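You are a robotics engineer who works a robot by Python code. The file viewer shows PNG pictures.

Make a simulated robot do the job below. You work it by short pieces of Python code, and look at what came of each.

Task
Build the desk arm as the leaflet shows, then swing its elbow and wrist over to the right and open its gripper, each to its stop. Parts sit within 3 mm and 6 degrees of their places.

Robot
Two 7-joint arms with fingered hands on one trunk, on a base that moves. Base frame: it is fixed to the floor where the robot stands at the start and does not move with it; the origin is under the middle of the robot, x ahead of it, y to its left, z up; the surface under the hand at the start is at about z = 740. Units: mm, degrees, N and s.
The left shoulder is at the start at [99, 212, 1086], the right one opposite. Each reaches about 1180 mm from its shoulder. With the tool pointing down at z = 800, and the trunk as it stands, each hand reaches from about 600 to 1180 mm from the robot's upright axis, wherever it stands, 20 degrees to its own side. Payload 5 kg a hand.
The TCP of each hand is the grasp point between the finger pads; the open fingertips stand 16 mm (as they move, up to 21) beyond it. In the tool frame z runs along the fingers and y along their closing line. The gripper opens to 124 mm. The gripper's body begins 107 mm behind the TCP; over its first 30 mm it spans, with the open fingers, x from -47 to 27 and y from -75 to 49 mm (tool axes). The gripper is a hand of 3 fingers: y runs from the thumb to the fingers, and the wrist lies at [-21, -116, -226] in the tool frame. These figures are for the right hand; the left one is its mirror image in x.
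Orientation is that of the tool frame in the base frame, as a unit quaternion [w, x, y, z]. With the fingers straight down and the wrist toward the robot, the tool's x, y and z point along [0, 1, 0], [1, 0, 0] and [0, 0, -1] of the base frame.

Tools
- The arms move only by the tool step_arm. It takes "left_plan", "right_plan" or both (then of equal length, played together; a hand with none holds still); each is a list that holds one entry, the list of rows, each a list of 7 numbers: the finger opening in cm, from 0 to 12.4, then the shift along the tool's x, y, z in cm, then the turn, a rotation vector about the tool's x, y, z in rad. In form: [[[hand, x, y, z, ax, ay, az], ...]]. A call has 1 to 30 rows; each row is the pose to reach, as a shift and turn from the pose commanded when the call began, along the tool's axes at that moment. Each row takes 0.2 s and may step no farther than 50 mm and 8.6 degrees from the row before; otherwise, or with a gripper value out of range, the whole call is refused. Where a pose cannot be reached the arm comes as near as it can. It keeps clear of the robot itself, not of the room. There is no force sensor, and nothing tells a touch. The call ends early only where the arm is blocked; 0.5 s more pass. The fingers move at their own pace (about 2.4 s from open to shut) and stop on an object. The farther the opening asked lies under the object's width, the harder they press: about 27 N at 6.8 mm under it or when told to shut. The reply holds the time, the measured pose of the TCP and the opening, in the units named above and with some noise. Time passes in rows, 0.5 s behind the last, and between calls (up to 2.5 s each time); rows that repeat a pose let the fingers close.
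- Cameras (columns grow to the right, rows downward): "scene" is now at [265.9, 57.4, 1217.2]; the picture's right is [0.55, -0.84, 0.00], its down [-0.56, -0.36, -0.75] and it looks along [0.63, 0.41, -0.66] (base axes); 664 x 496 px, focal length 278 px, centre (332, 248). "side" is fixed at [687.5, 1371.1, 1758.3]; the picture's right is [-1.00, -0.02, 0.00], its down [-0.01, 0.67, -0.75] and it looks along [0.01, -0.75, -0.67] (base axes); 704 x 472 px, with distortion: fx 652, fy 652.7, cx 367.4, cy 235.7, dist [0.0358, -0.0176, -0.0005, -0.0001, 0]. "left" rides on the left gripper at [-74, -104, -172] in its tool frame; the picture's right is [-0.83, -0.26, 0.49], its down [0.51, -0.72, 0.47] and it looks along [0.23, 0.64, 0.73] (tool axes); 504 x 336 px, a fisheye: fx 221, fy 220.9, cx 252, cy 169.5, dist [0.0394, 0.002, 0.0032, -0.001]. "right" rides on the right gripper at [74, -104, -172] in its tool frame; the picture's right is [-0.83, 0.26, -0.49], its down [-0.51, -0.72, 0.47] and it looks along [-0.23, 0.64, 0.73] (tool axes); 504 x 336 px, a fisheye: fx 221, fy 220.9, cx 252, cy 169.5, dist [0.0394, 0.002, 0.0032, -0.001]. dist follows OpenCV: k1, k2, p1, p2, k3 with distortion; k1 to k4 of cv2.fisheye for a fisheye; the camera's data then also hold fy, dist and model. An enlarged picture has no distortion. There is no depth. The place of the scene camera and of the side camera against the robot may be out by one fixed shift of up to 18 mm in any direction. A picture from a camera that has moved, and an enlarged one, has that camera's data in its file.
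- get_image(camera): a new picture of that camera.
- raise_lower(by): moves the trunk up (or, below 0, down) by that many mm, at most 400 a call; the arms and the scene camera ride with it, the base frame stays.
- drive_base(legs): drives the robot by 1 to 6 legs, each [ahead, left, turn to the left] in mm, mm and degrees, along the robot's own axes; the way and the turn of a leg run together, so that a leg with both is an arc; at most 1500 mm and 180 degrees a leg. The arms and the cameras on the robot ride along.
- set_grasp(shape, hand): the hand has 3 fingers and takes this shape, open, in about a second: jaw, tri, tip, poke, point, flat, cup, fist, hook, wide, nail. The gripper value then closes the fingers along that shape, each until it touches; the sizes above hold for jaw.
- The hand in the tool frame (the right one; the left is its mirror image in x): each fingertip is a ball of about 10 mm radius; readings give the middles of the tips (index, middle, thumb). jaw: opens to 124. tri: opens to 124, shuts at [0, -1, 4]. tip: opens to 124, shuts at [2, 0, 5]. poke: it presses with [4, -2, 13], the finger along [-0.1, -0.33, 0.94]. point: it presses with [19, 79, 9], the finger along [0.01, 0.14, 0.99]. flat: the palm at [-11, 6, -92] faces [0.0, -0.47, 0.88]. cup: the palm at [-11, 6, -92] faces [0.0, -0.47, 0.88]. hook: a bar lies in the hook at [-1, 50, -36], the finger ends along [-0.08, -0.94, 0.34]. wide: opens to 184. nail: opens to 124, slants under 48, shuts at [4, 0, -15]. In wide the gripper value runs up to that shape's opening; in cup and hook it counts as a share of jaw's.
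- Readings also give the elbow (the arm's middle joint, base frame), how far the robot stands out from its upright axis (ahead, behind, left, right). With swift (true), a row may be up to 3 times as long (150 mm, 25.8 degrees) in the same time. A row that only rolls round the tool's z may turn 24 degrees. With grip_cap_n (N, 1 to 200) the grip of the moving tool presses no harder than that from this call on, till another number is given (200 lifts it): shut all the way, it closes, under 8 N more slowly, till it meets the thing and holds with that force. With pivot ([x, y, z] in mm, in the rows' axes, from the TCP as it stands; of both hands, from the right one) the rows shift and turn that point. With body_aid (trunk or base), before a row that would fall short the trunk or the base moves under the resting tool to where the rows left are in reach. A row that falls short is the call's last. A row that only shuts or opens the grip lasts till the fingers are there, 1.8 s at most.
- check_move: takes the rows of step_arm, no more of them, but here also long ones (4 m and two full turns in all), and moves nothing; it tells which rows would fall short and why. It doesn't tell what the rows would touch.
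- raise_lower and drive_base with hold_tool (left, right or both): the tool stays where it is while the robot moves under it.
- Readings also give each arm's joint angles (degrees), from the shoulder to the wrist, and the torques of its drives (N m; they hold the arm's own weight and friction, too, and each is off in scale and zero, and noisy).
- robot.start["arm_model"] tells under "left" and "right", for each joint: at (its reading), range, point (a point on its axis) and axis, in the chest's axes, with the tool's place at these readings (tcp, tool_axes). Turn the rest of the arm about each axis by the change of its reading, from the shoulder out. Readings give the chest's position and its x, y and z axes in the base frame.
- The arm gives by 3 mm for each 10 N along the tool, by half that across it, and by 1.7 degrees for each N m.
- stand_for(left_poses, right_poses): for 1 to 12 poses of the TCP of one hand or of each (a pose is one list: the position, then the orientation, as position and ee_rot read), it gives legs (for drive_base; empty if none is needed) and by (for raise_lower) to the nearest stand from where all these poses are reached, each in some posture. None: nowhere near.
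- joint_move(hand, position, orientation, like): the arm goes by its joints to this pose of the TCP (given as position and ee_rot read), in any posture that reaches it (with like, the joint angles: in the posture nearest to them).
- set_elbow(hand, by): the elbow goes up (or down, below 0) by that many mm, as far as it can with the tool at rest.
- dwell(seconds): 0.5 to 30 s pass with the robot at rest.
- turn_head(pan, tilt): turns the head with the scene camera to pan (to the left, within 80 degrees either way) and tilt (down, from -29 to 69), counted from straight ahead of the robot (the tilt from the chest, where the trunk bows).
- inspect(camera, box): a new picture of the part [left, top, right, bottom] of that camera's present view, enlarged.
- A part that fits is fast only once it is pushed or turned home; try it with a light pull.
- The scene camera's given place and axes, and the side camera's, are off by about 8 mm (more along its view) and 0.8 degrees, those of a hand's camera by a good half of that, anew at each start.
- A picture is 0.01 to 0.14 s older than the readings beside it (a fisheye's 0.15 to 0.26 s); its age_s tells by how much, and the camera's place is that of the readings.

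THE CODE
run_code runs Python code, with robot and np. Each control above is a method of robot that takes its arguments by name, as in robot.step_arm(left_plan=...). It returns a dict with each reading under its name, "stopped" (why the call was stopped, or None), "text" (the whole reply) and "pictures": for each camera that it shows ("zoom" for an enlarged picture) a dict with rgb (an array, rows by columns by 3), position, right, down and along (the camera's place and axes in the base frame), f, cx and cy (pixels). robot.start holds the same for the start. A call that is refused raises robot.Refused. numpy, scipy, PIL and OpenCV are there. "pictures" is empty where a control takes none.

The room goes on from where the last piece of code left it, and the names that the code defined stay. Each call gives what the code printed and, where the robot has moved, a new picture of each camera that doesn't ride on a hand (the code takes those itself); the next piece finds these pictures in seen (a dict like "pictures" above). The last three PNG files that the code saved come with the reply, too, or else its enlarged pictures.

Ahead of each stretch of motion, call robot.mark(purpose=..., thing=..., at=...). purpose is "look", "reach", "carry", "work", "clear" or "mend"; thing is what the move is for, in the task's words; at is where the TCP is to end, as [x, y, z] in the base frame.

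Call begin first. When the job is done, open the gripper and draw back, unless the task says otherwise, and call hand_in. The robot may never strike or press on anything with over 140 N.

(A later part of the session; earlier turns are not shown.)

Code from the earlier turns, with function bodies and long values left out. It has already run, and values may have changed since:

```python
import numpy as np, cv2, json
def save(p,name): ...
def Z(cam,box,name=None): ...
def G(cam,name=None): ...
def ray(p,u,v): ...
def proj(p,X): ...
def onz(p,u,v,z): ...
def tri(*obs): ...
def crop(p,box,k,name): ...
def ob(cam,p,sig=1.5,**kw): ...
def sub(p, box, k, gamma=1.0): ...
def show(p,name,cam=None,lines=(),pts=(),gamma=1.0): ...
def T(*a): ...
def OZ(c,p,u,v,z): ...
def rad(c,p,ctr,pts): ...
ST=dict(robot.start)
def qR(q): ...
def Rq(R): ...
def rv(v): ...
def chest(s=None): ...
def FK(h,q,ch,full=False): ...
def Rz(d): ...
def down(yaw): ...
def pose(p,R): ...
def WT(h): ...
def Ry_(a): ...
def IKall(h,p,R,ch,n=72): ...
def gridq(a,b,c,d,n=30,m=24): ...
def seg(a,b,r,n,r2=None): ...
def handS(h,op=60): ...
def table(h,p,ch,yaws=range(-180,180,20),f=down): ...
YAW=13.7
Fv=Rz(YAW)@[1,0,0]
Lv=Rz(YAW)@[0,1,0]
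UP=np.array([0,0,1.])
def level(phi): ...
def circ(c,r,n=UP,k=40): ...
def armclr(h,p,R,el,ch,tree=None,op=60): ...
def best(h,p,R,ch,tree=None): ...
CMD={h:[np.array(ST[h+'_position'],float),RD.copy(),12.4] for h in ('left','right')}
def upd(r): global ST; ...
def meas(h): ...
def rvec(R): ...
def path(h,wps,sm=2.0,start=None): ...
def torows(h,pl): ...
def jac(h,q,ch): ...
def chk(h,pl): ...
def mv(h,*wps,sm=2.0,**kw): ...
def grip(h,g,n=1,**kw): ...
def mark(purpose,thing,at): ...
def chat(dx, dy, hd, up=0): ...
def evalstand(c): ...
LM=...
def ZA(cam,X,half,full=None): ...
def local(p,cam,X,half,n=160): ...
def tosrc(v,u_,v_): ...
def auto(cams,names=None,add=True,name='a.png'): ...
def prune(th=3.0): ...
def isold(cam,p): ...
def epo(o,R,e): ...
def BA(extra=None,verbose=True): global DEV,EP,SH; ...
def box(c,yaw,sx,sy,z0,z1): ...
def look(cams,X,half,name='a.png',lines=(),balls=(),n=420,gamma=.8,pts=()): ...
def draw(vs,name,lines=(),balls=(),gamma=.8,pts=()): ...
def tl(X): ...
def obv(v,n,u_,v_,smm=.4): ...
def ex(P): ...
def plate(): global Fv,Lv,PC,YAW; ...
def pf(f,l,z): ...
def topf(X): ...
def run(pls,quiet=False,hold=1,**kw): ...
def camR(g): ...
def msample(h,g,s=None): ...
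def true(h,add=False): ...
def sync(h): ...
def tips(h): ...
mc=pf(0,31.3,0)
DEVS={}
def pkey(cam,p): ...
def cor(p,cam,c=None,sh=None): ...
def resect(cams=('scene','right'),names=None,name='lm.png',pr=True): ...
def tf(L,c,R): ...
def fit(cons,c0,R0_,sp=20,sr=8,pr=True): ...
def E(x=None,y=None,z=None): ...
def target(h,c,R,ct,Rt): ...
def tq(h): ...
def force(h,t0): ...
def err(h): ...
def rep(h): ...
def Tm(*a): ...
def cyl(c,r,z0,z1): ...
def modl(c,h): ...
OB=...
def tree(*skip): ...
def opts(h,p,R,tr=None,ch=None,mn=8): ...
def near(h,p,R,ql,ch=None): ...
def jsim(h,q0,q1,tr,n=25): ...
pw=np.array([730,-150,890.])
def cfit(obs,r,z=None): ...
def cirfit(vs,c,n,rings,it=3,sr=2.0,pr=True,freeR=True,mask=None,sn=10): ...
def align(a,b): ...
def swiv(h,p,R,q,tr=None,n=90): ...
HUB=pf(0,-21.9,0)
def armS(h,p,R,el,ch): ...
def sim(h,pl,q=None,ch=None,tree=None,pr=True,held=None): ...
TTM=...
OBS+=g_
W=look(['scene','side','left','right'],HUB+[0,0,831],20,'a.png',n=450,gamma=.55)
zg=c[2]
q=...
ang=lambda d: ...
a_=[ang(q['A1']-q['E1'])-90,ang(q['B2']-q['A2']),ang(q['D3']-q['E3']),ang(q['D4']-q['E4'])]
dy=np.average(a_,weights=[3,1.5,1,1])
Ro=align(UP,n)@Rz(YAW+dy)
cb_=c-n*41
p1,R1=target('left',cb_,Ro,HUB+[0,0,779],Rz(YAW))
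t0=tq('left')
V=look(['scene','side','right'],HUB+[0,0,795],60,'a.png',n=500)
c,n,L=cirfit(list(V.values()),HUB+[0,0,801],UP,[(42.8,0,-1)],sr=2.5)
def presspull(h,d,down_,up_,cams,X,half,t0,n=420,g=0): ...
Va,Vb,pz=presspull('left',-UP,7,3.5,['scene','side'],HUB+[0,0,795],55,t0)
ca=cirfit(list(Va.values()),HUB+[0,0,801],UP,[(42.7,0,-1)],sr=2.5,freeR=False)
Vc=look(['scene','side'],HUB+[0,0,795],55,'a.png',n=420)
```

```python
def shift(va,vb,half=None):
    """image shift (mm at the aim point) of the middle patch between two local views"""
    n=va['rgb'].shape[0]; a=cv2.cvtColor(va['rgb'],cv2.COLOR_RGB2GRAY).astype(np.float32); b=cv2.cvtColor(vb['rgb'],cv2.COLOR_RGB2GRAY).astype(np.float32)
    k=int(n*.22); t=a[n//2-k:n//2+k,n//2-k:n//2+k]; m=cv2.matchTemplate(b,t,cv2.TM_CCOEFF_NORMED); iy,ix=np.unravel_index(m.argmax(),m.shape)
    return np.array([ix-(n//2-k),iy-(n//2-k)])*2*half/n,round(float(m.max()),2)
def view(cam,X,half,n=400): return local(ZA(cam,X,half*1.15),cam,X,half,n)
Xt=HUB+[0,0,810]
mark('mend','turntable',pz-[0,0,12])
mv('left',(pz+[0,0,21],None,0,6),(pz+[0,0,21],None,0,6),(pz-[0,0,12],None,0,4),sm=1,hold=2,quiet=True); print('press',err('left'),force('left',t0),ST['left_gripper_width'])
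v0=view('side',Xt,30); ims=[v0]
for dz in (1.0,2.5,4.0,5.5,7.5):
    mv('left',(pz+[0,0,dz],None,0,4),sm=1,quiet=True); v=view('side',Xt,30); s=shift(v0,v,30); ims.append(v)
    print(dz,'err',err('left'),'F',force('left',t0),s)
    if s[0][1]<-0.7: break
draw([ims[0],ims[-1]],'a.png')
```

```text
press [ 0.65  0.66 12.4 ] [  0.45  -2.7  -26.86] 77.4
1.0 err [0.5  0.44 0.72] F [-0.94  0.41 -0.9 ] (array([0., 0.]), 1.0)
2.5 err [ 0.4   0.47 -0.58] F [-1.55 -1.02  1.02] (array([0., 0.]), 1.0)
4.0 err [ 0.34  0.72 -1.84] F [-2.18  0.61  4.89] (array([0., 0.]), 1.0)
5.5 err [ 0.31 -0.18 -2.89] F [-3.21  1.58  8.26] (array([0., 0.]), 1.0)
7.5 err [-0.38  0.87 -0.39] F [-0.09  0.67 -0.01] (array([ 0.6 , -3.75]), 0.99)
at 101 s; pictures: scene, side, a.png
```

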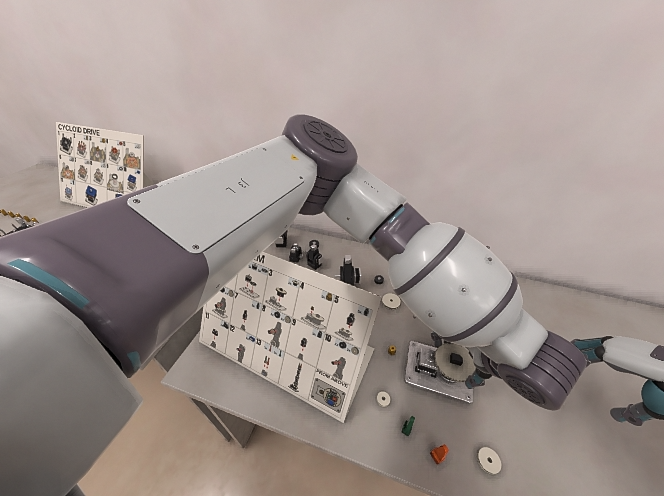

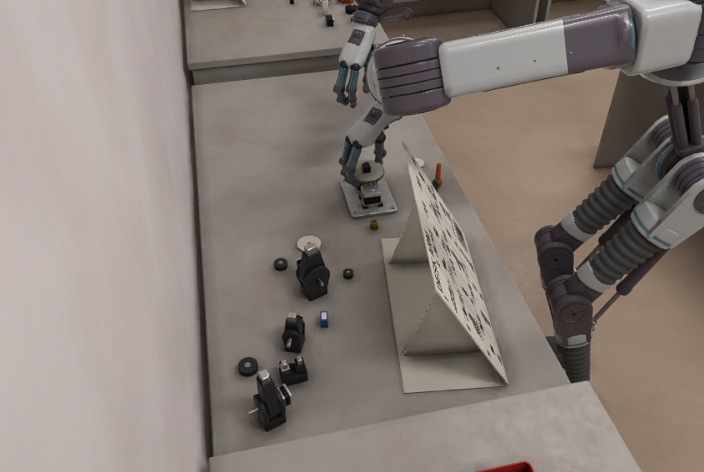

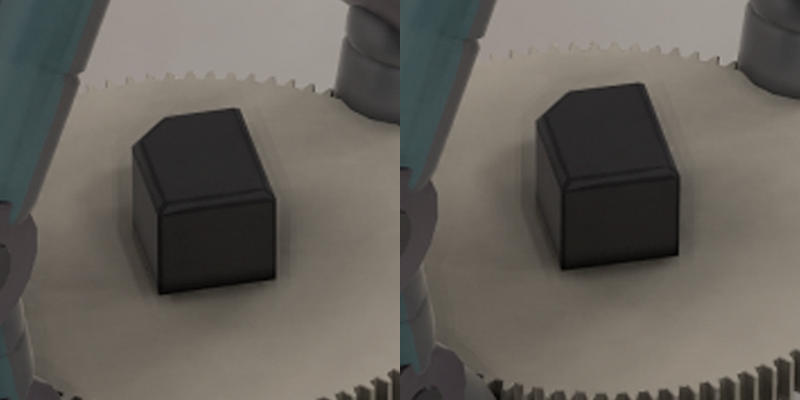

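```python
TTseat=(pz.copy(),CMD['left'][1].copy())     # hand pose; contact is 2.75 mm above pz
pa=np.array([830,240,950.])
plL=path('left',[(pz+[0,0,50],None,0,14),(pa,None,0,30)],sm=2.5); sim('left',plL,tree=tree('motor','tt'))
mark('mend','turntable',pa); run({'left':plL},hold=0)
Rs=down(YAW); pm=np.array([696.01,122.14,780.5])-Rz(YAW)@[0.3,-0.3,0]
plR=path('right',[(pm+[0,-15,75],Rs,5.8,36),(pm+[0,0,40],Rs,5.8,20),(pm,Rs,5.8,12)],sm=2.5); o=sim('right',plR,tree=tree('motor','tt'))
LA=np.vstack([armS('left',*CMD['left'][:2],np.array(ST['left_elbow']),chest()),np.c_[handS('left',90)[:,:3]@CMD['left'][1].T+CMD['left'][0],handS('left',90)[:,3]]])
def between(h,pl,o,other):
    m=1e9
    for (p,R,g),a in zip(pl,o):
        H=handS(h,max(g*10,30)); A=np.vstack([np.c_[H[:,:3]@R.T+p,H[:,3]],armS(h,p,R,a[1],chest())[:16]])
        m=min(m,(np.linalg.norm(A[:,None,:3]-other[None,:,:3],axis=2)-A[:,None,3]-other[None,:,3]).min())
    return m
def body(h):
    H=handS(h,max(ST[h+'_gripper_width'],30)); p,R=CMD[h][:2]
    return np.vstack([np.c_[H[:,:3]@R.T+p,H[:,3]],armS(h,p,R,np.array(ST[h+'_elbow']),chest())[:16]])
d=between('right',plR,o,body('left')); print('between arms',d); assert d>40
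mark('mend','motor',pm); run({'right':plR})
V=look(['side','right'],mc+[0,0,770],50,'a.png',box(mc,YAW,42,42,750.3,788.3)[:1],n=450)
```

```text
left 14 rows; end q [ 123.   34. -117.  108.   60.  -88.  127.] elbow [ 568.  542. 1344.] maxerr 0.2 margin 18 hand 123 arm 60 dq 3
left t 103.8 cmd [830. 240. 950.] err(f,l,z) [-0.19  0.16 -0.12] rot [-0.  -0.   0.1] w 77.3 
  q [ 122.   35. -115.  108.   60.  -89.  126.] el [ 568.  546. 1331.] tips [[-9.8, 48.4, 5.4], [16.6, 49.3, 4.5], [-0.2, -48.8, 4.4]]
right 16 rows; end q [ 76.  34. -85. 117.  20. -76.  72.] elbow [ 495. -358. 1033.] maxerr 0.2 margin 20 hand 49 arm 122 dq 15
between arms 69.43368636297777
right t 107.3 cmd [695.65 122.36 780.5 ] err(f,l,z) [-0.79 -0.59  0.38] rot [0.1 0.  0.2] w 58.1 
  q [ 75.  34. -84. 116.  20. -76.  72.] el [ 490. -358. 1036.] tips [[7.8, 39.1, 5.2], [-14.8, 38.9, 4.4], [-0.2, -39.5, 3.5]]
at 107 s; pictures: scene, side, a.png
```

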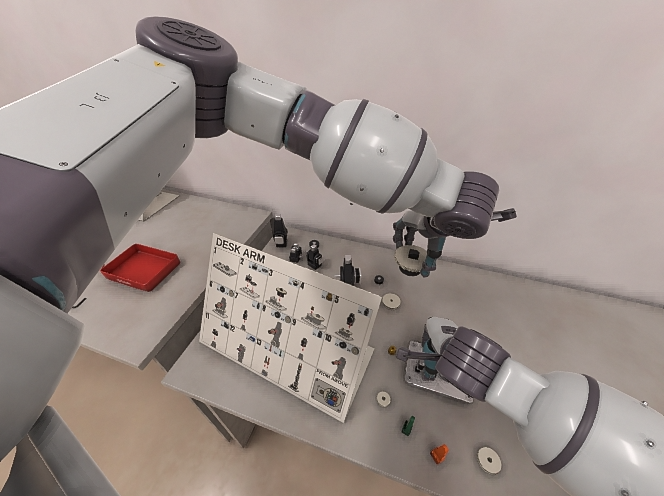

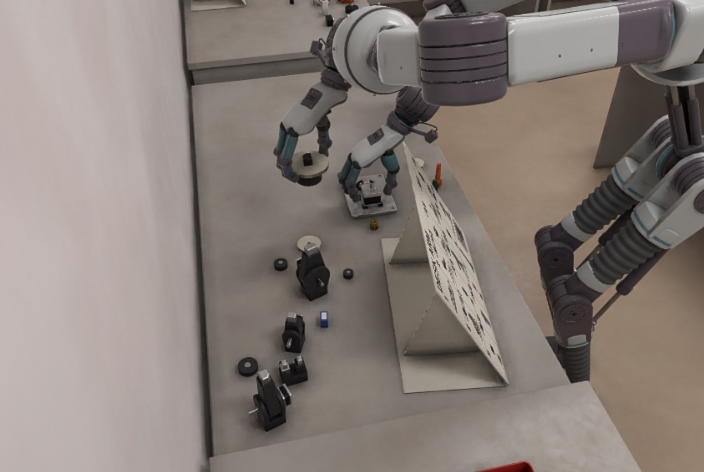

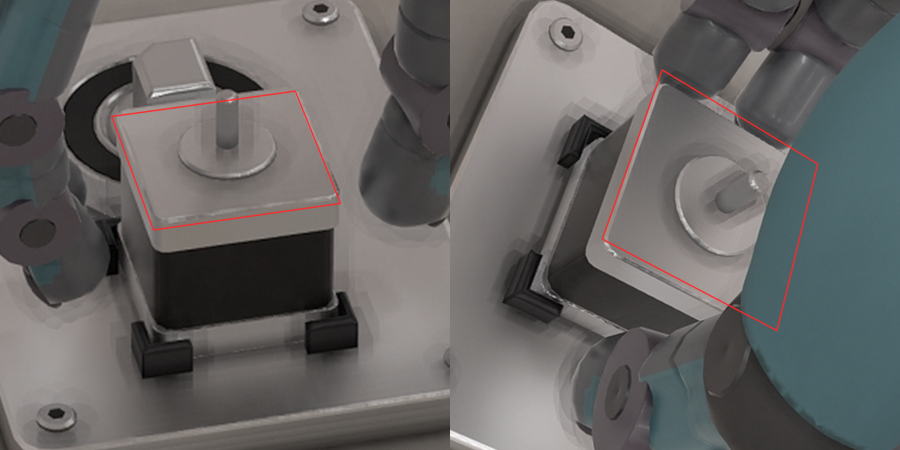

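```python
Xm=mc+[0,0,792]
grip('right',0,n=2,hold=0,grip_cap_n=200)
v00=view('side',Xm,30)
mv('right',(pm+[0,0,2],None,0,3),sm=1,quiet=True); print('as it lay, +2:',shift(v00,view('side',Xm,30),30),err('right'))
mv('right',(pm+[0,0,12],None,0,5),sm=1,quiet=True,hold=0); t0r=tq('right')
mv('right',(pm-[0,0,9],None,0,4),sm=1,hold=2,quiet=True); print('press',err('right'),force('right',t0r),ST['right_gripper_width'])
v0=view('side',Xm,30); print(shift(v00,v0,30))
for dz in (0,1.0,2.0,2.8):
    mv('right',(pm+[0,0,dz],None,0,3),sm=1,quiet=True); v=view('side',Xm,30); s=shift(v0,v,30)
    print(dz,'err',err('right'),'F',force('right',t0r),s)
    if s[0][1]<-0.4: break
draw([v0,v],'a.png')
```

```text
right t 109.0 cmd [695.65 122.36 780.5 ] err(f,l,z) [-0.22 -0.73  1.2 ] rot [ 0.1 -0.   0.2] w 35.5 
  q [ 75.  34. -84. 116.  20. -76.  72.] el [ 486. -361. 1034.] tips [[9.2, 25.8, 4.7], [-16.5, 27.1, 5.4], [-0.2, -28.6, 2.7]]
as it lay, +2: (array([-0.15, -0.45]), 0.92) [0.91 0.01 0.29]
press [1.24 0.43 9.44] [ -0.53   0.16 -18.35] 34.3
(array([-0.75,  0.45]), 0.93)
0 err [ 0.82 -0.05  0.16] F [-1.99 -1.68 -3.66] (array([ 0.75, -0.45]), 0.92)
at 114 s; pictures: scene, side, a.png
```

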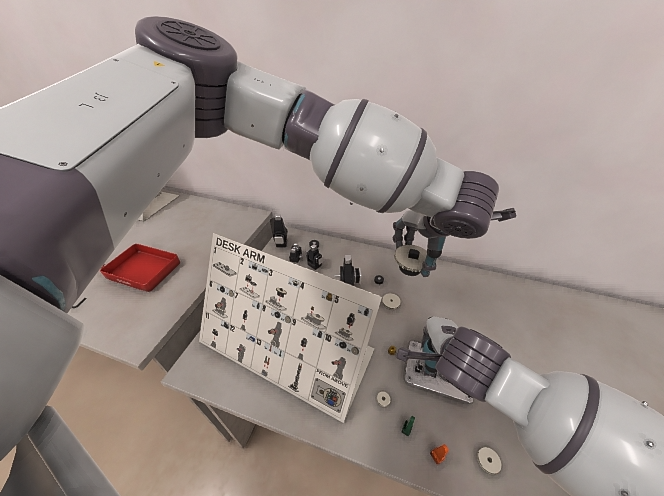

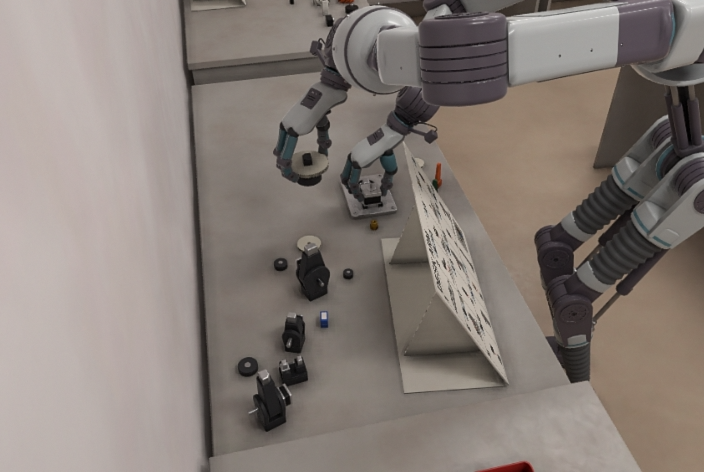

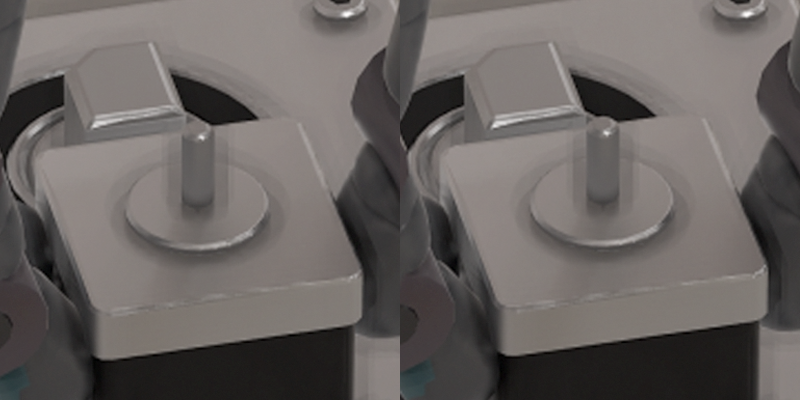

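```python
mark('clear','motor',pm)
grip('right',7.0,hold=0,quiet=True)
pb=HUB+[0,0,765.6]+Rs@[3.5,0,0]-Rz(YAW)@[0.5,-0.4,0]
mark('mend','bearing',pb)
mv('right',(pb+[0,0,17],Rs,7.0,14),(pb,Rs,7.0,5),sm=1.5,hold=0)
grip('right',0,n=5,hold=0,grip_cap_n=20)
Xb=HUB+[0,0,759]
V=look(['side','right','left'],Xb,50,'a.png',[circ(Xb,25.4)],n=450)
```

```text
right t 117.6 cmd [706.22  71.69 765.6 ] err(f,l,z) [ 0.57 -0.06  0.57] rot [ 0.1 -0.   0.3] w 69.0 
  q [ 74.  39. -84. 116.  21. -70.  70.] el [ 468. -397. 1045.] tips [[8.4, 43.8, 5.3], [-15.6, 44.4, 4.8], [0.2, -45.8, 4.1]]
right t 119.6 cmd [706.22  71.69 765.6 ] err(f,l,z) [ 1.67 -1.17  0.99] rot [-0.   0.1  0.3] w 43.1 
  q [ 75.  39. -84. 116.  21. -70.  70.] el [ 467. -397. 1044.] tips [[9.5, 30.5, 4.6], [-14.9, 31.9, 5.5], [-0.2, -32.7, 3.2]]
at 120 s; pictures: scene, side, a.png
```

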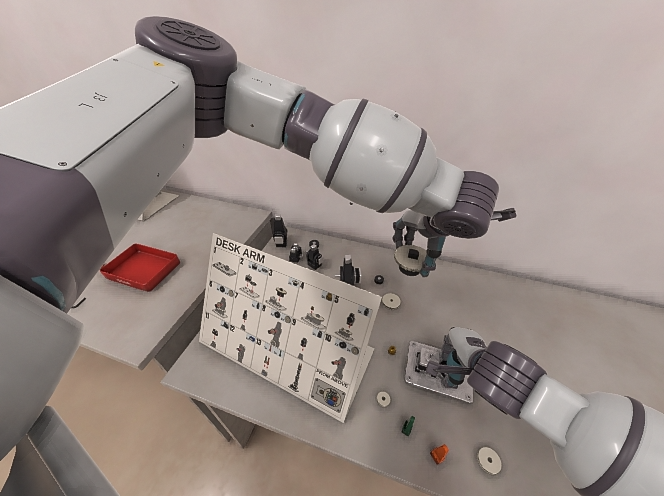

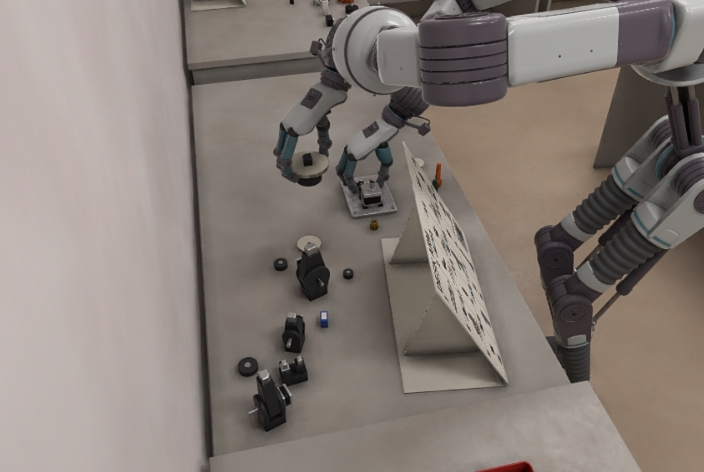

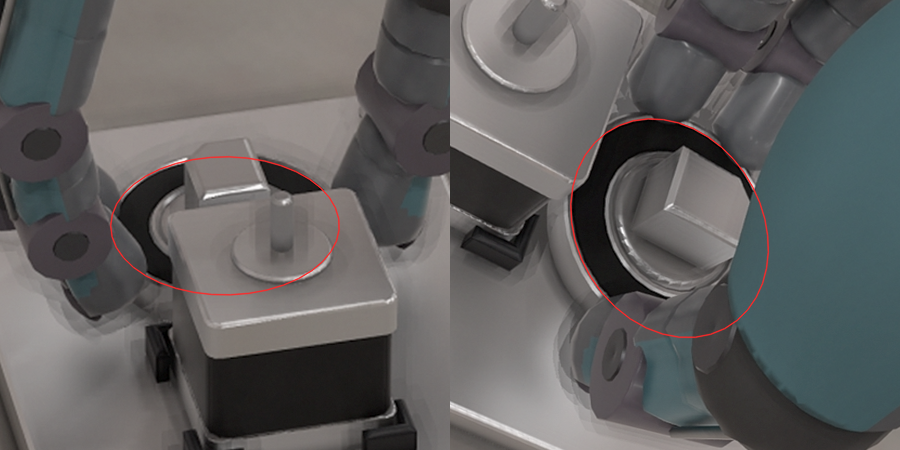

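```python
mv('right',(pb+[0,0,22],None,0,5),sm=1.5)
t0r=tq('right')
resect(('right',),['TL','TR','BL','BR','pin','disc3'],pr=False)
V=look(['side','right','scene'],Xb+[0,0,13],45,'a.png',n=450)
c,n,L=cirfit([V['side'],V['right']],Xb+[0,0,14],UP,[(17.4,0,-1),(25.4,0,1)],sr=3.5,it=5,freeR=False); draw(list(V.values()),'a.png',L)
```

```text
right t 121.2 cmd [706.22  71.69 787.6 ] err(f,l,z) [ 0.32 -0.6   0.02] rot [ 0.1 -0.   0.3] w 33.1 
  q [ 76.  40. -84. 118.  22. -72.  70.] el [ 472. -400. 1056.] tips [[8.4, 24.4, 4.5], [-16.1, 27.3, 4.9], [0.5, -25.4, 2.9]]
circle [705.32  66.3  772.6 ] plate [ -2.66 -23.02 772.6 ] normal(f,l,z) [0.036, 0.069, 0.997] r [17.4 25.4] inliers 80 / 101 sd [0.1  0.08 0.12 0.41 0.26]
at 121 s; pictures: scene, side, lm.png, a.png
```

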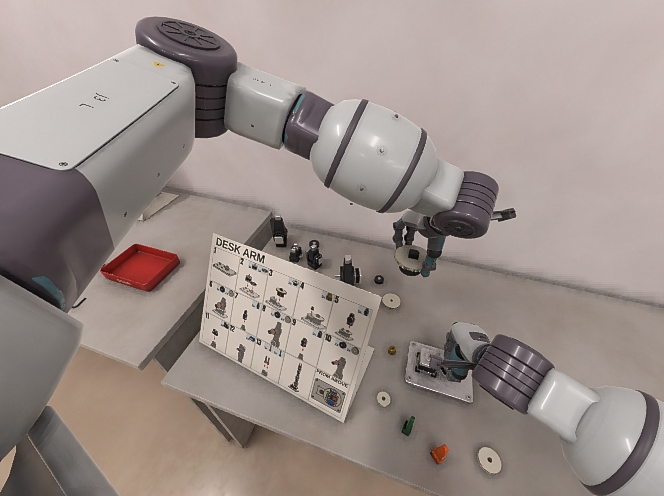

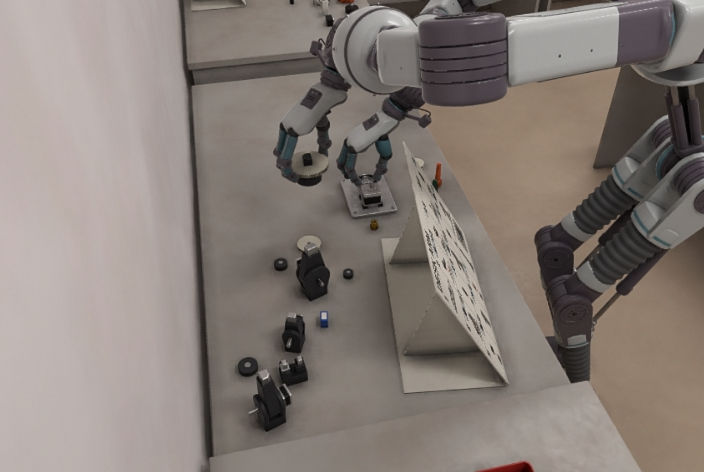

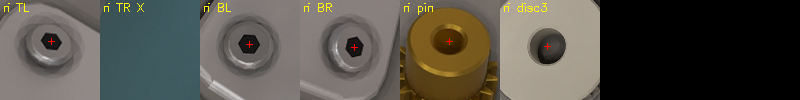

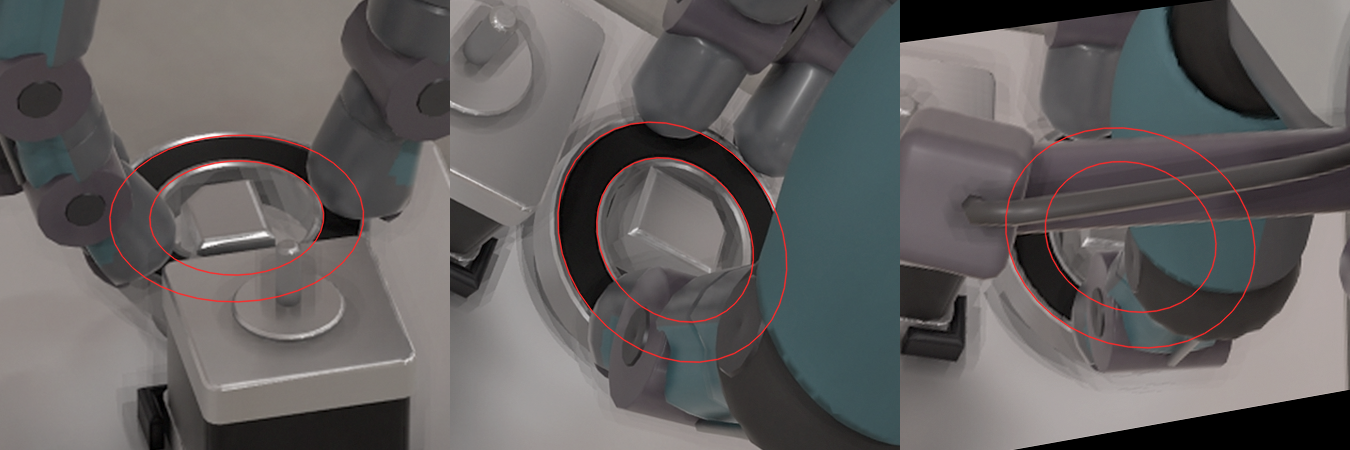

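```python
A=align(n,UP); p1=HUB+[0,0,772.6]+A@(CMD['right'][0]-c); R1=A@CMD['right'][1]; pc_=p1-[0,0,13.9]
mark('work','bearing',pc_-[0,0,8])
mv('right',(p1,R1,0,2,2),(pc_,R1,0,3),sm=1.5,hold=0); print(force('right',t0r))
assert abs(err('right')[2])<3.5
mv('right',(pc_-[0,0,9],R1,0,3),sm=1,hold=2,quiet=True); print('press',err('right'),force('right',t0r),ST['right_gripper_width'])
Xq=HUB+Fv*-8+Lv*-19+[0,0,759]
vv=[view('side',Xb,40)]
for dz in (0,1.0,2.0):
    mv('right',(pc_+[0,0,dz],None,0,3),sm=1,quiet=True); vv.append(view('side',Xb,40))
    g=[cv2.cvtColor(v['rgb'],cv2.COLOR_RGB2GRAY).astype(np.float32) for v in (vv[0],vv[-1])]
    m=cv2.matchTemplate(g[1][90:150,170:270],g[0][102:132,185:255],cv2.TM_CCOEFF_NORMED); iy,ix=np.unravel_index(m.argmax(),m.shape); s=np.array([ix-15,iy-12])*.2
    print(dz,'err',err('right'),'F',force('right',t0r),s,m.max())
    if s[1]<-0.5: break
draw(vv,'a.png',[circ(HUB+[0,0,758.7],25.4)])
```

```text
right t 123.1 cmd [708.25  72.27 774.08] err(f,l,z) [ 0.35 -0.87  0.2 ] rot [ 0.1 -0.1  0.4] w 32.8 
  q [ 73.  41. -83. 117.  20. -66.  71.] el [ 458. -412. 1044.] tips [[7.9, 22.9, 4.6], [-16.1, 27.3, 4.9], [-1.3, -25.3, 3.0]]
[-0.04 -0.07 -1.11]
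press [0.16 0.06 7.86] [  2.14   1.88 -17.73] 33.4
0 err [0.08 0.38 0.66] F [ 0.77  0.34 -1.46] [ 0.  -0.2] 0.98130876
1.0 err [ 0.82 -1.09 -0.14] F [-0.11 -0.1   0.65] [-0.4 -1. ] 0.9420703
at 126 s; pictures: scene, side, a.png
```

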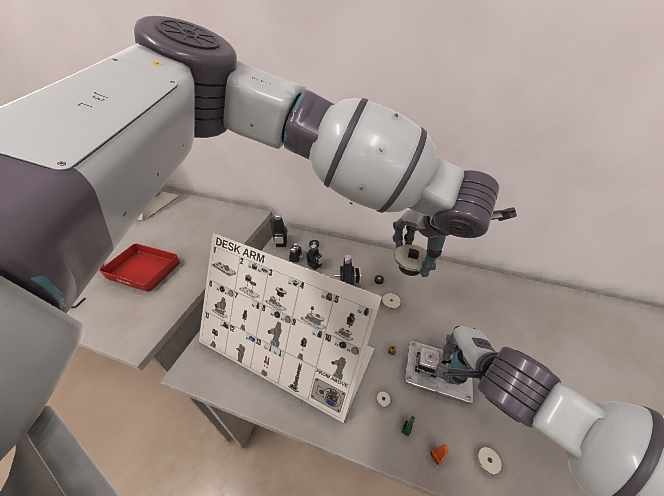

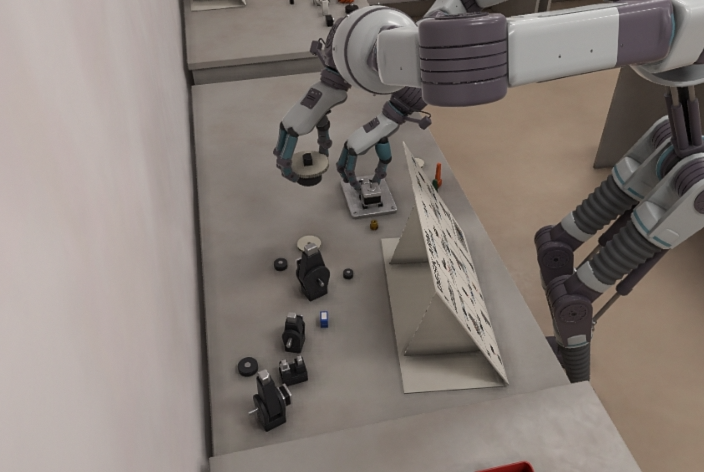

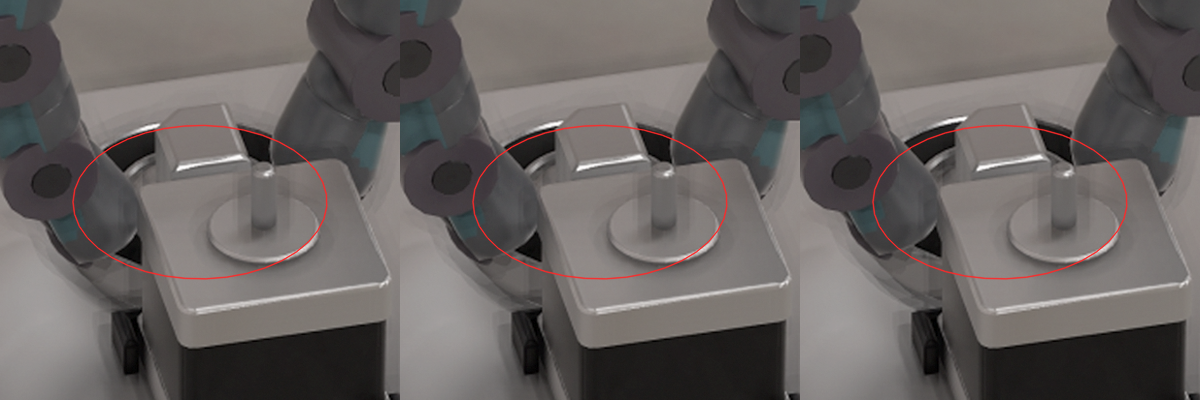

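```python
mark('clear','bearing',pw)
mv('right',(pc_-[0,0,0.5],None,0,3),sm=1,hold=0,quiet=True)
grip('right',5.8,hold=0,quiet=True)
pl=path('right',[(pc_+[0,0,50],None,5.8,18),(pw,down(60),5.8,40)],sm=2.5); sim('right',pl,tree=tree('motor'))
run({'right':pl},hold=0,quiet=True)
pz,R1=TTseat
pl=path('left',[(pz+[10,5,60],R1,0,30),(pz+[0,0,24],R1,0,12)],sm=2.5); sim('left',pl,tree=tree('motor','tt'))
mark('carry','turntable',pz+[0,0,24]); run({'left':pl})
g_=resect(('scene','left','right'),['TL','TR','BL','BR','pin','disc3','discB','cap2'],pr=False)
V=look(['scene','side','left','right'],HUB+[0,0,810],62,'b.png',n=600)
c,n,L=cirfit(list(V.values()),HUB+[0,0,823],UP,[(42.7,0,-1)],sr=2.2,it=4)
draw([V['scene'],V['side'],V['right']],'b.png',L+[circ(HUB+[0,0,758.8],25.4)]+tf(TTM[2:],c-n*41,Rz(YAW)))
```

```text
right 12 rows; end q [ 94.  67. -89. 112.  89. -42. -20.] elbow [ 368. -548. 1215.] maxerr 0.1 margin 23 hand 103 arm 145 dq 18
left 13 rows; end q [ 111.   14. -118.  108.   58.  -95.  149.] elbow [ 629.  388. 1250.] maxerr 0.2 margin 18 hand 126 arm 75 dq 3
left t 134.1 cmd [711.26  64.86 823.99] err(f,l,z) [-1.    0.27 -0.24] rot [0.1 0.  0.1] w 76.1 
  q [ 109.   15. -116.  108.   56.  -97.  148.] el [ 627.  393. 1238.] tips [[-8.7, 48.2, 5.3], [16.6, 49.3, 4.5], [0.4, -50.1, 3.1]]
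circle [707.2   67.11 824.04] plate [ -0.64 -22.68 824.04] normal(f,l,z) [-0.015, 0.001, 1.0] r [43.1] inliers 65 / 86 sd [0.07 0.08 0.08 0.14 0.19]
at 134 s; pictures: scene, side, lm.png, b.png
```

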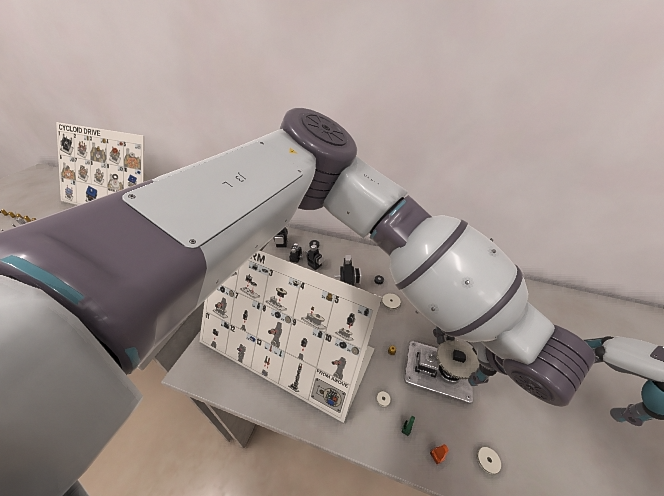

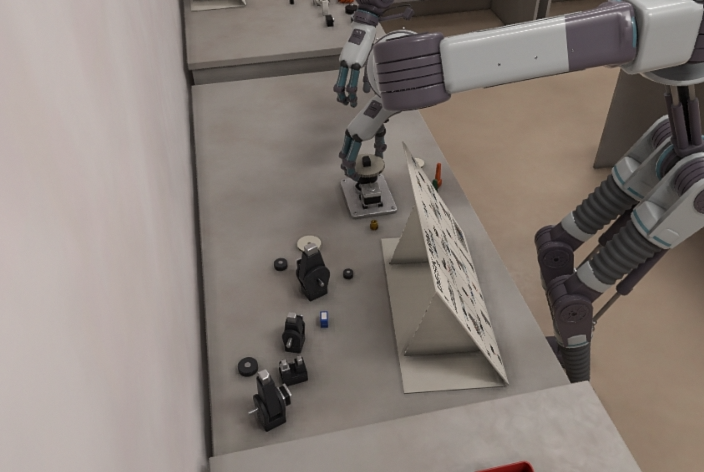

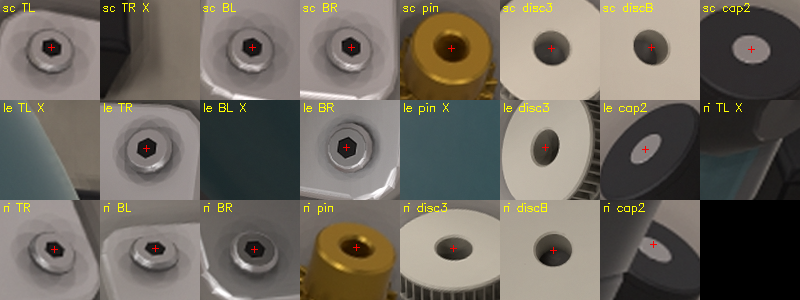

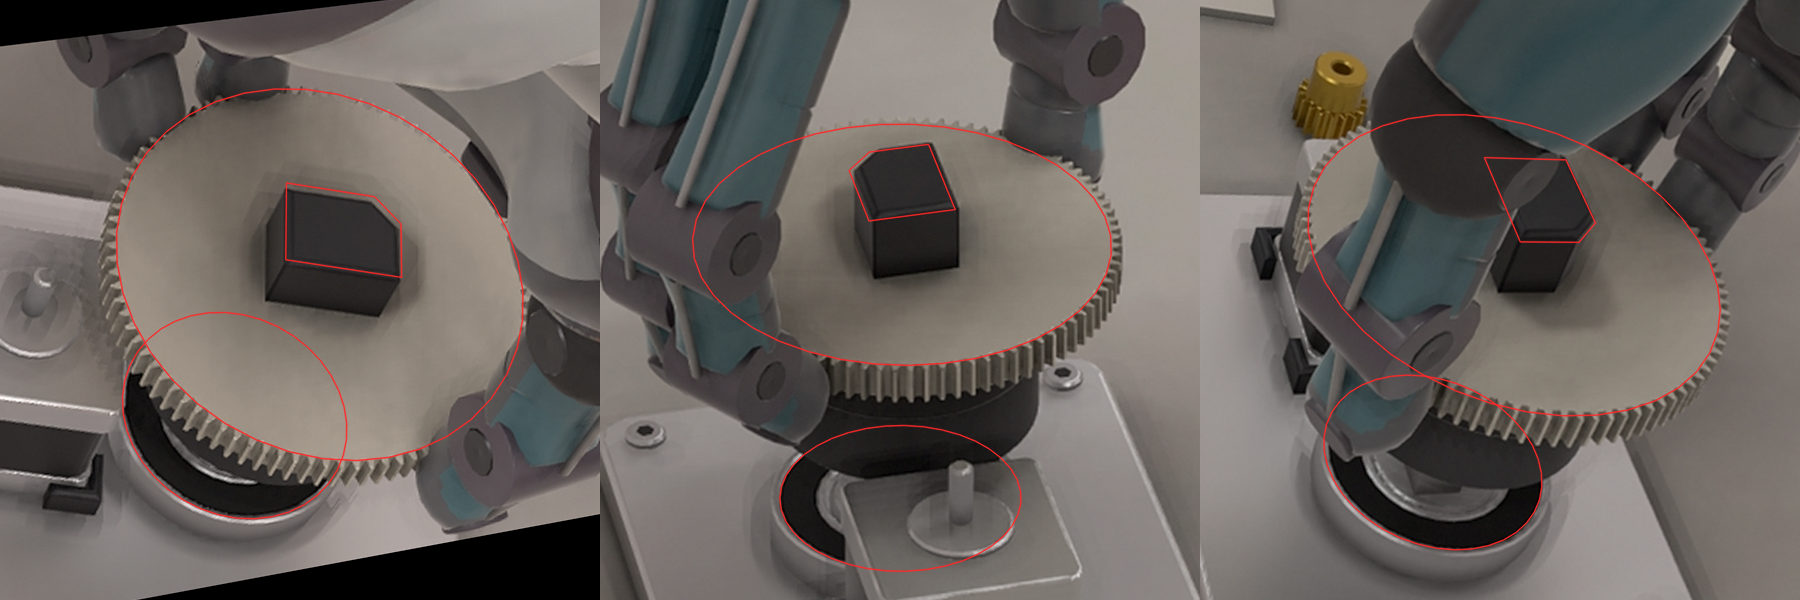

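```python
def seat(h,pc,R,d,X,cams=('side',),press=7,pull=2.0,half=30,g=0,t0=None,go=True):
    """pc: hand position at which the part just touches home; d: push direction"""
    d=np.array(d,float)
    mv(h,(pc+d*press,R,g,3),sm=1,hold=1,quiet=True); print('press err',err(h),'F',force(h,t0),'w',ST[h+'_gripper_width'])
    va=[view(c_,X,half) for c_ in cams]
    mv(h,(pc-d*pull,R,g,3.5),sm=1,quiet=True); print('pull err',err(h),'F',force(h,t0),'w',ST[h+'_gripper_width'])
    vb=[view(c_,X,half) for c_ in cams]
    print('moved',[shift(a,b,half) for a,b in zip(va,vb)])
    draw([v for ab in zip(va,vb) for v in ab],'a.png'); return va,vb
A=align(n,UP); p1=HUB+[0,0,821]+A@(CMD['left'][0]-c); R1=A@CMD['left'][1]; pc_=p1-[0,0,19.4]; t0=tq('left')
mark('work','turntable',pc_-[0,0,7])
mv('left',(p1,R1,0,2.5),(pc_,R1,0,4),sm=1.5,hold=0,quiet=True); print(err('left')); assert err('left')[2]<3
va,vb=seat('left',pc_,R1,-UP,Xt,('side','scene'),pull=2.3,t0=t0)
```

```text
[-0.48 -0.34  1.25]
press err [ 0.56 -0.1   6.33] F [ -2.74   2.55 -11.88] w 76.0
pull err [ 0.18 -0.55 -1.64] F [-1.65  2.47  2.31] w 76.1
moved [(array([0., 0.]), 1.0), (array([0.  , 0.15]), 1.0)]
at 138 s; pictures: scene, side, a.png
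```

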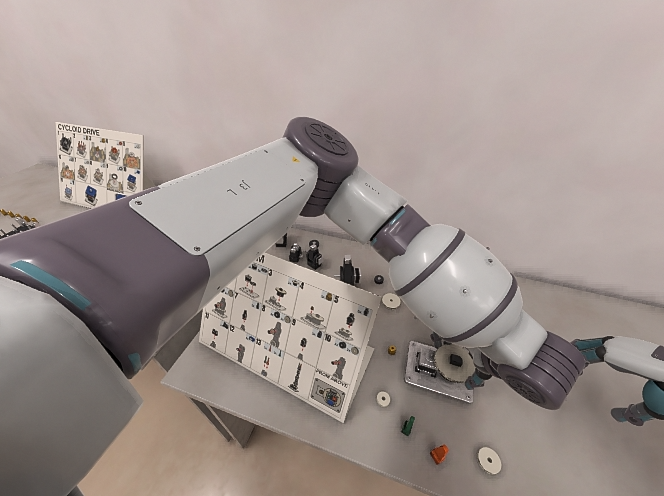

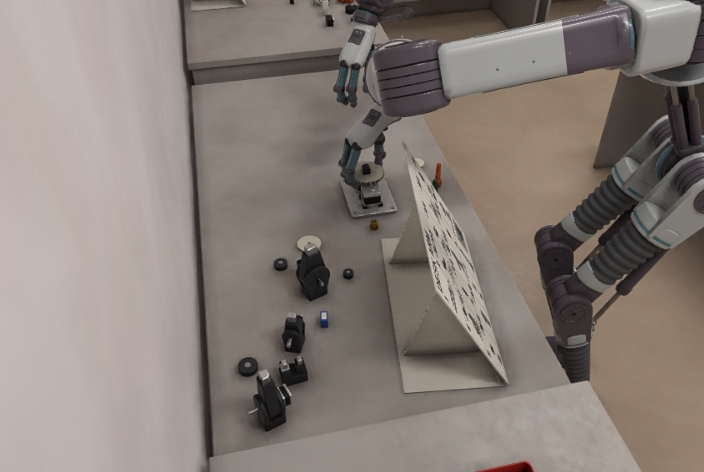

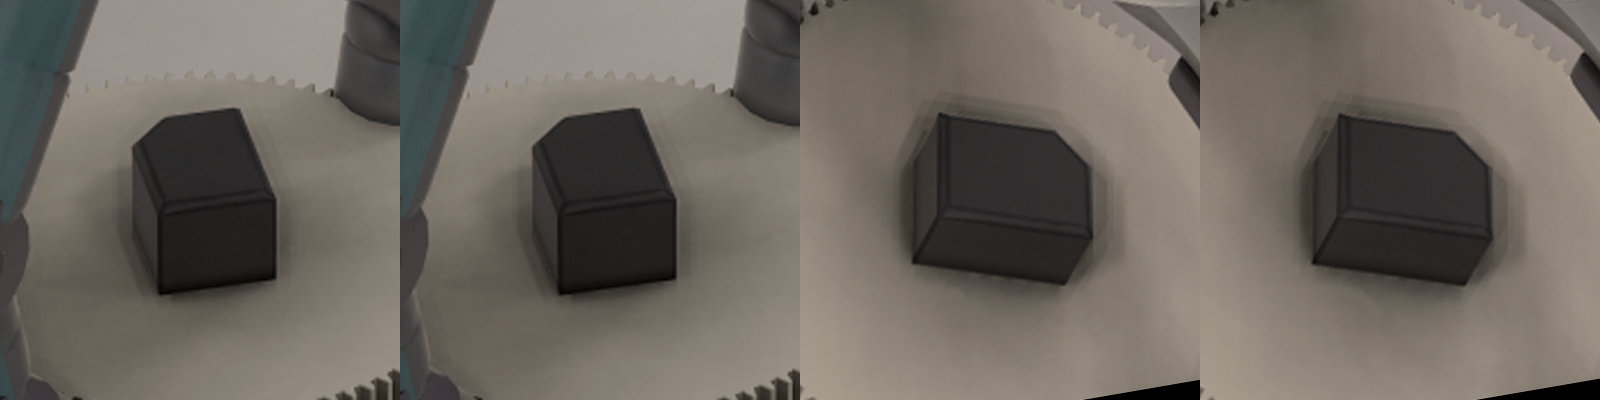

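```python
def release(h,pc,g,n=1):
    R=CMD[h][1]; run({h:[(np.array(pc,float),R,CMD[h][2])]+[(np.array(pc,float),R,g)]*n},hold=0,quiet=True)
mark('clear','turntable',pc_)
release('left',pc_,10.2); print(ST['left_gripper_width'])
assert ST['left_gripper_width']>95
OB['tt']=np.vstack([cyl(HUB,45,760,802),cyl(HUB,14,802,817)])
SHc=np.array([810.7,413.2+0,0]); 
ps=np.array([812,414,1010.]); Rsh=down(-56)
pl=path('left',[(pc_+[0,0,50],None,10.2,18),([790,220,1020],down(0),5.0,42),(ps,Rsh,5.0,42)],sm=3); sim('left',pl,tree=tree('tt','motor'))
mark('reach','shoulder module',ps); run({'left':pl})
g_=resect(('scene','left'),pr=True); OBS+=g_
lC=G('left','b.png')
Vs=look(['scene','side','left'],[810,417,810],85,'a.png',n=600,gamma=.6)
```

```text
102.8
left 20 rows; end q [ 131.   65. -120.  100.  116.  -43.  -34.] elbow [ 384.  722. 1340.] maxerr 0.2 margin 19 hand 112 arm 55 dq 20
left t 144.3 cmd [ 812.  414. 1010.] err(f,l,z) [ 0.04  0.12 -0.59] rot [-0.3  0.1 -0.2] w 49.0 
  q [ 128.   66. -115.  100.  115.  -45.  -34.] el [ 384.  723. 1329.] tips [[-7.8, 33.8, 4.2], [14.8, 34.9, 5.2], [-0.1, -36.2, 3.7]]
scene dev [-0.09  0.03 -0.69  0.01 -0.01  0.04] {'TL': 0.2, 'BL': 0.3, 'BR': 0.4, 'discA': 0.2, 'discB': 0.2, 'disc3': 0.2, 'cap1': 0.4, 'cap2': 0.2, 'pin': 0.1}
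left dev [-0.85 -1.21 -0.75  0.14 -0.04  0.05] {'TL': 0.3, 'TR': 0.4, 'BL': 0.3, 'discA': 0.3, 'discB': 0.4, 'disc3': 0.9, 'cap2': 1.0, 'cap3': 0.4, 'pin': 0.5}
at 144 s; pictures: scene, side, lm.png, b.png, a.png
```

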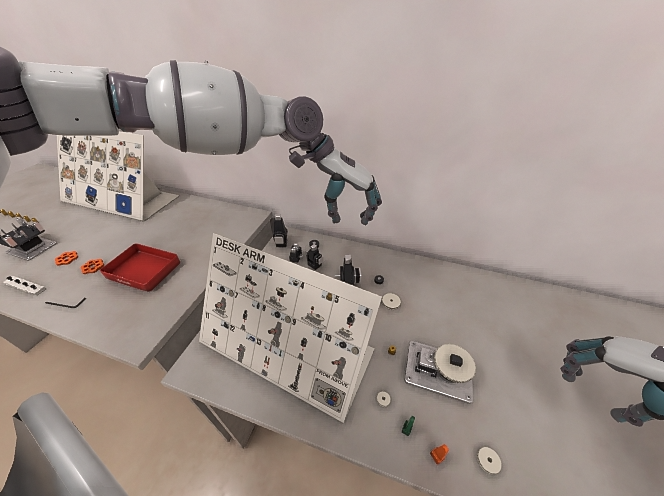

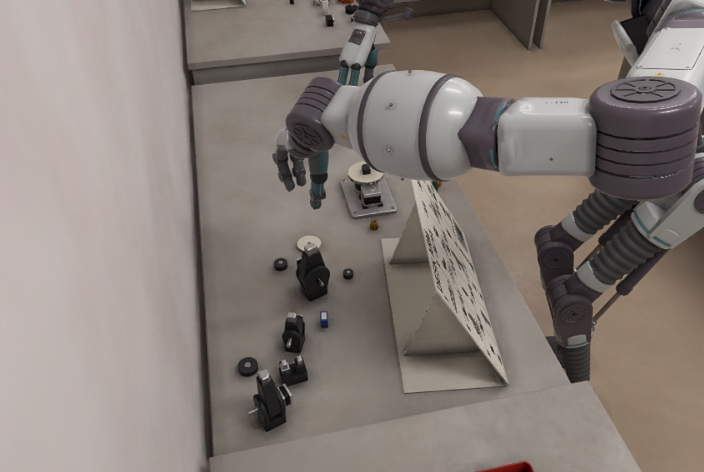

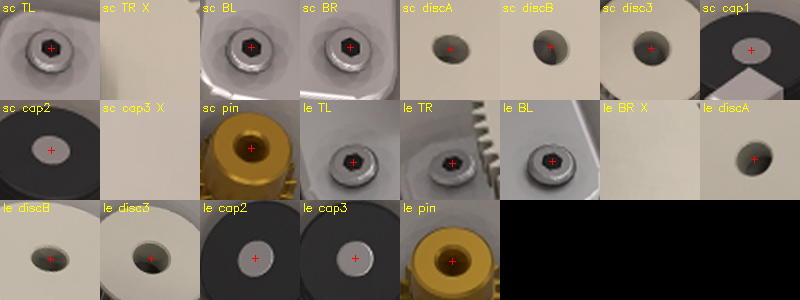

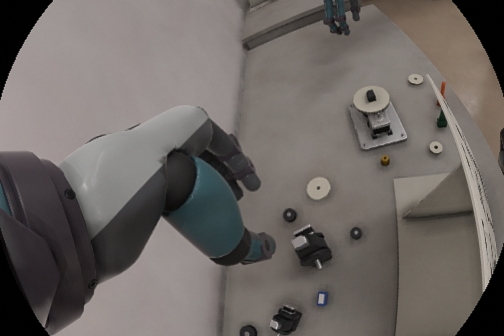

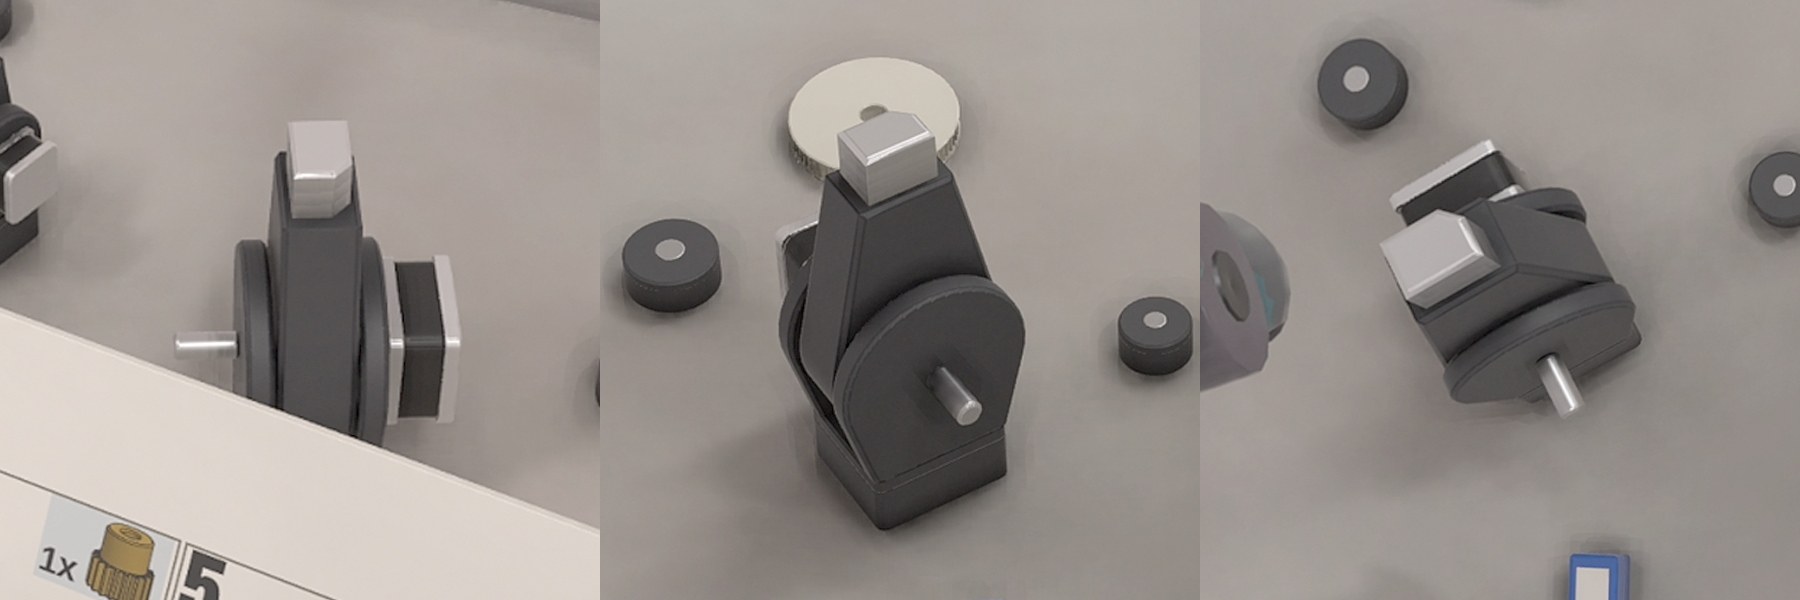

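```python
P=BA(ex,False); DEVS.update(DEV); plate(); HUB=pf(0,-21.9,0); mc=pf(0,31.3,0)
pn=P['pin']; print(pn,{k:P[k].round(1).tolist() for k in LM})
PM=[circ([0,0,19],7),circ([0,0,19],3),circ([0,0,10],9.5),circ([0,0,0],9.5)]
V=look(['scene','side','left','right'],pn-[0,0,8],17,'a.png',tf(PM,pn-[0,0,19],np.eye(3)),n=400)
W=look(['scene','side','left','right'],mc+[0,0,797],17,'b.png',[circ(mc+[0,0,804.5],2.5),circ(mc+[0,0,790.5],11)],n=400)
mark('reach','pinion',pn+[0,0,60])
r=robot.set_grasp(shape='tip',hand='right'); upd(r); rep('right')
```

```text
plate [702.61  89.08 752.  ] 13.964557765834527 13.98062990847285 132.17621633426208 92.13608548058336
[686.36 205.35 758.96] {'TL': [731.4, 164.4, 752.0], 'TR': [763.3, 36.1, 752.0], 'BL': [642.0, 142.1, 752.0], 'BR': [673.9, 13.8, 752.0], 'discA': [833.1, 270.8, 747.8], 'discB': [577.6, -48.2, 748.2], 'disc3': [569.0, 175.2, 748.1], 'cap1': [919.0, 614.2, 752.5], 'cap2': [889.8, 338.2, 752.5], 'cap3': [740.7, 365.5, 752.6], 'pin': [686.4, 205.4, 759.0]}
right t 145.2 cmd [ 730. -150.  890.] err(f,l,z) [ 1.27 -1.24 -0.02] rot [ 0.2 -0.   0.2] w 117.3 
  q [ 94.  67. -89. 112.  90. -42. -21.] el [ 367. -547. 1216.] tips [[0.2, 70.5, 3.4], [-13.3, -3.3, -51.7], [-0.2, -72.0, 1.8]]
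at 145 s; pictures: scene, side, a.png, b.png
```

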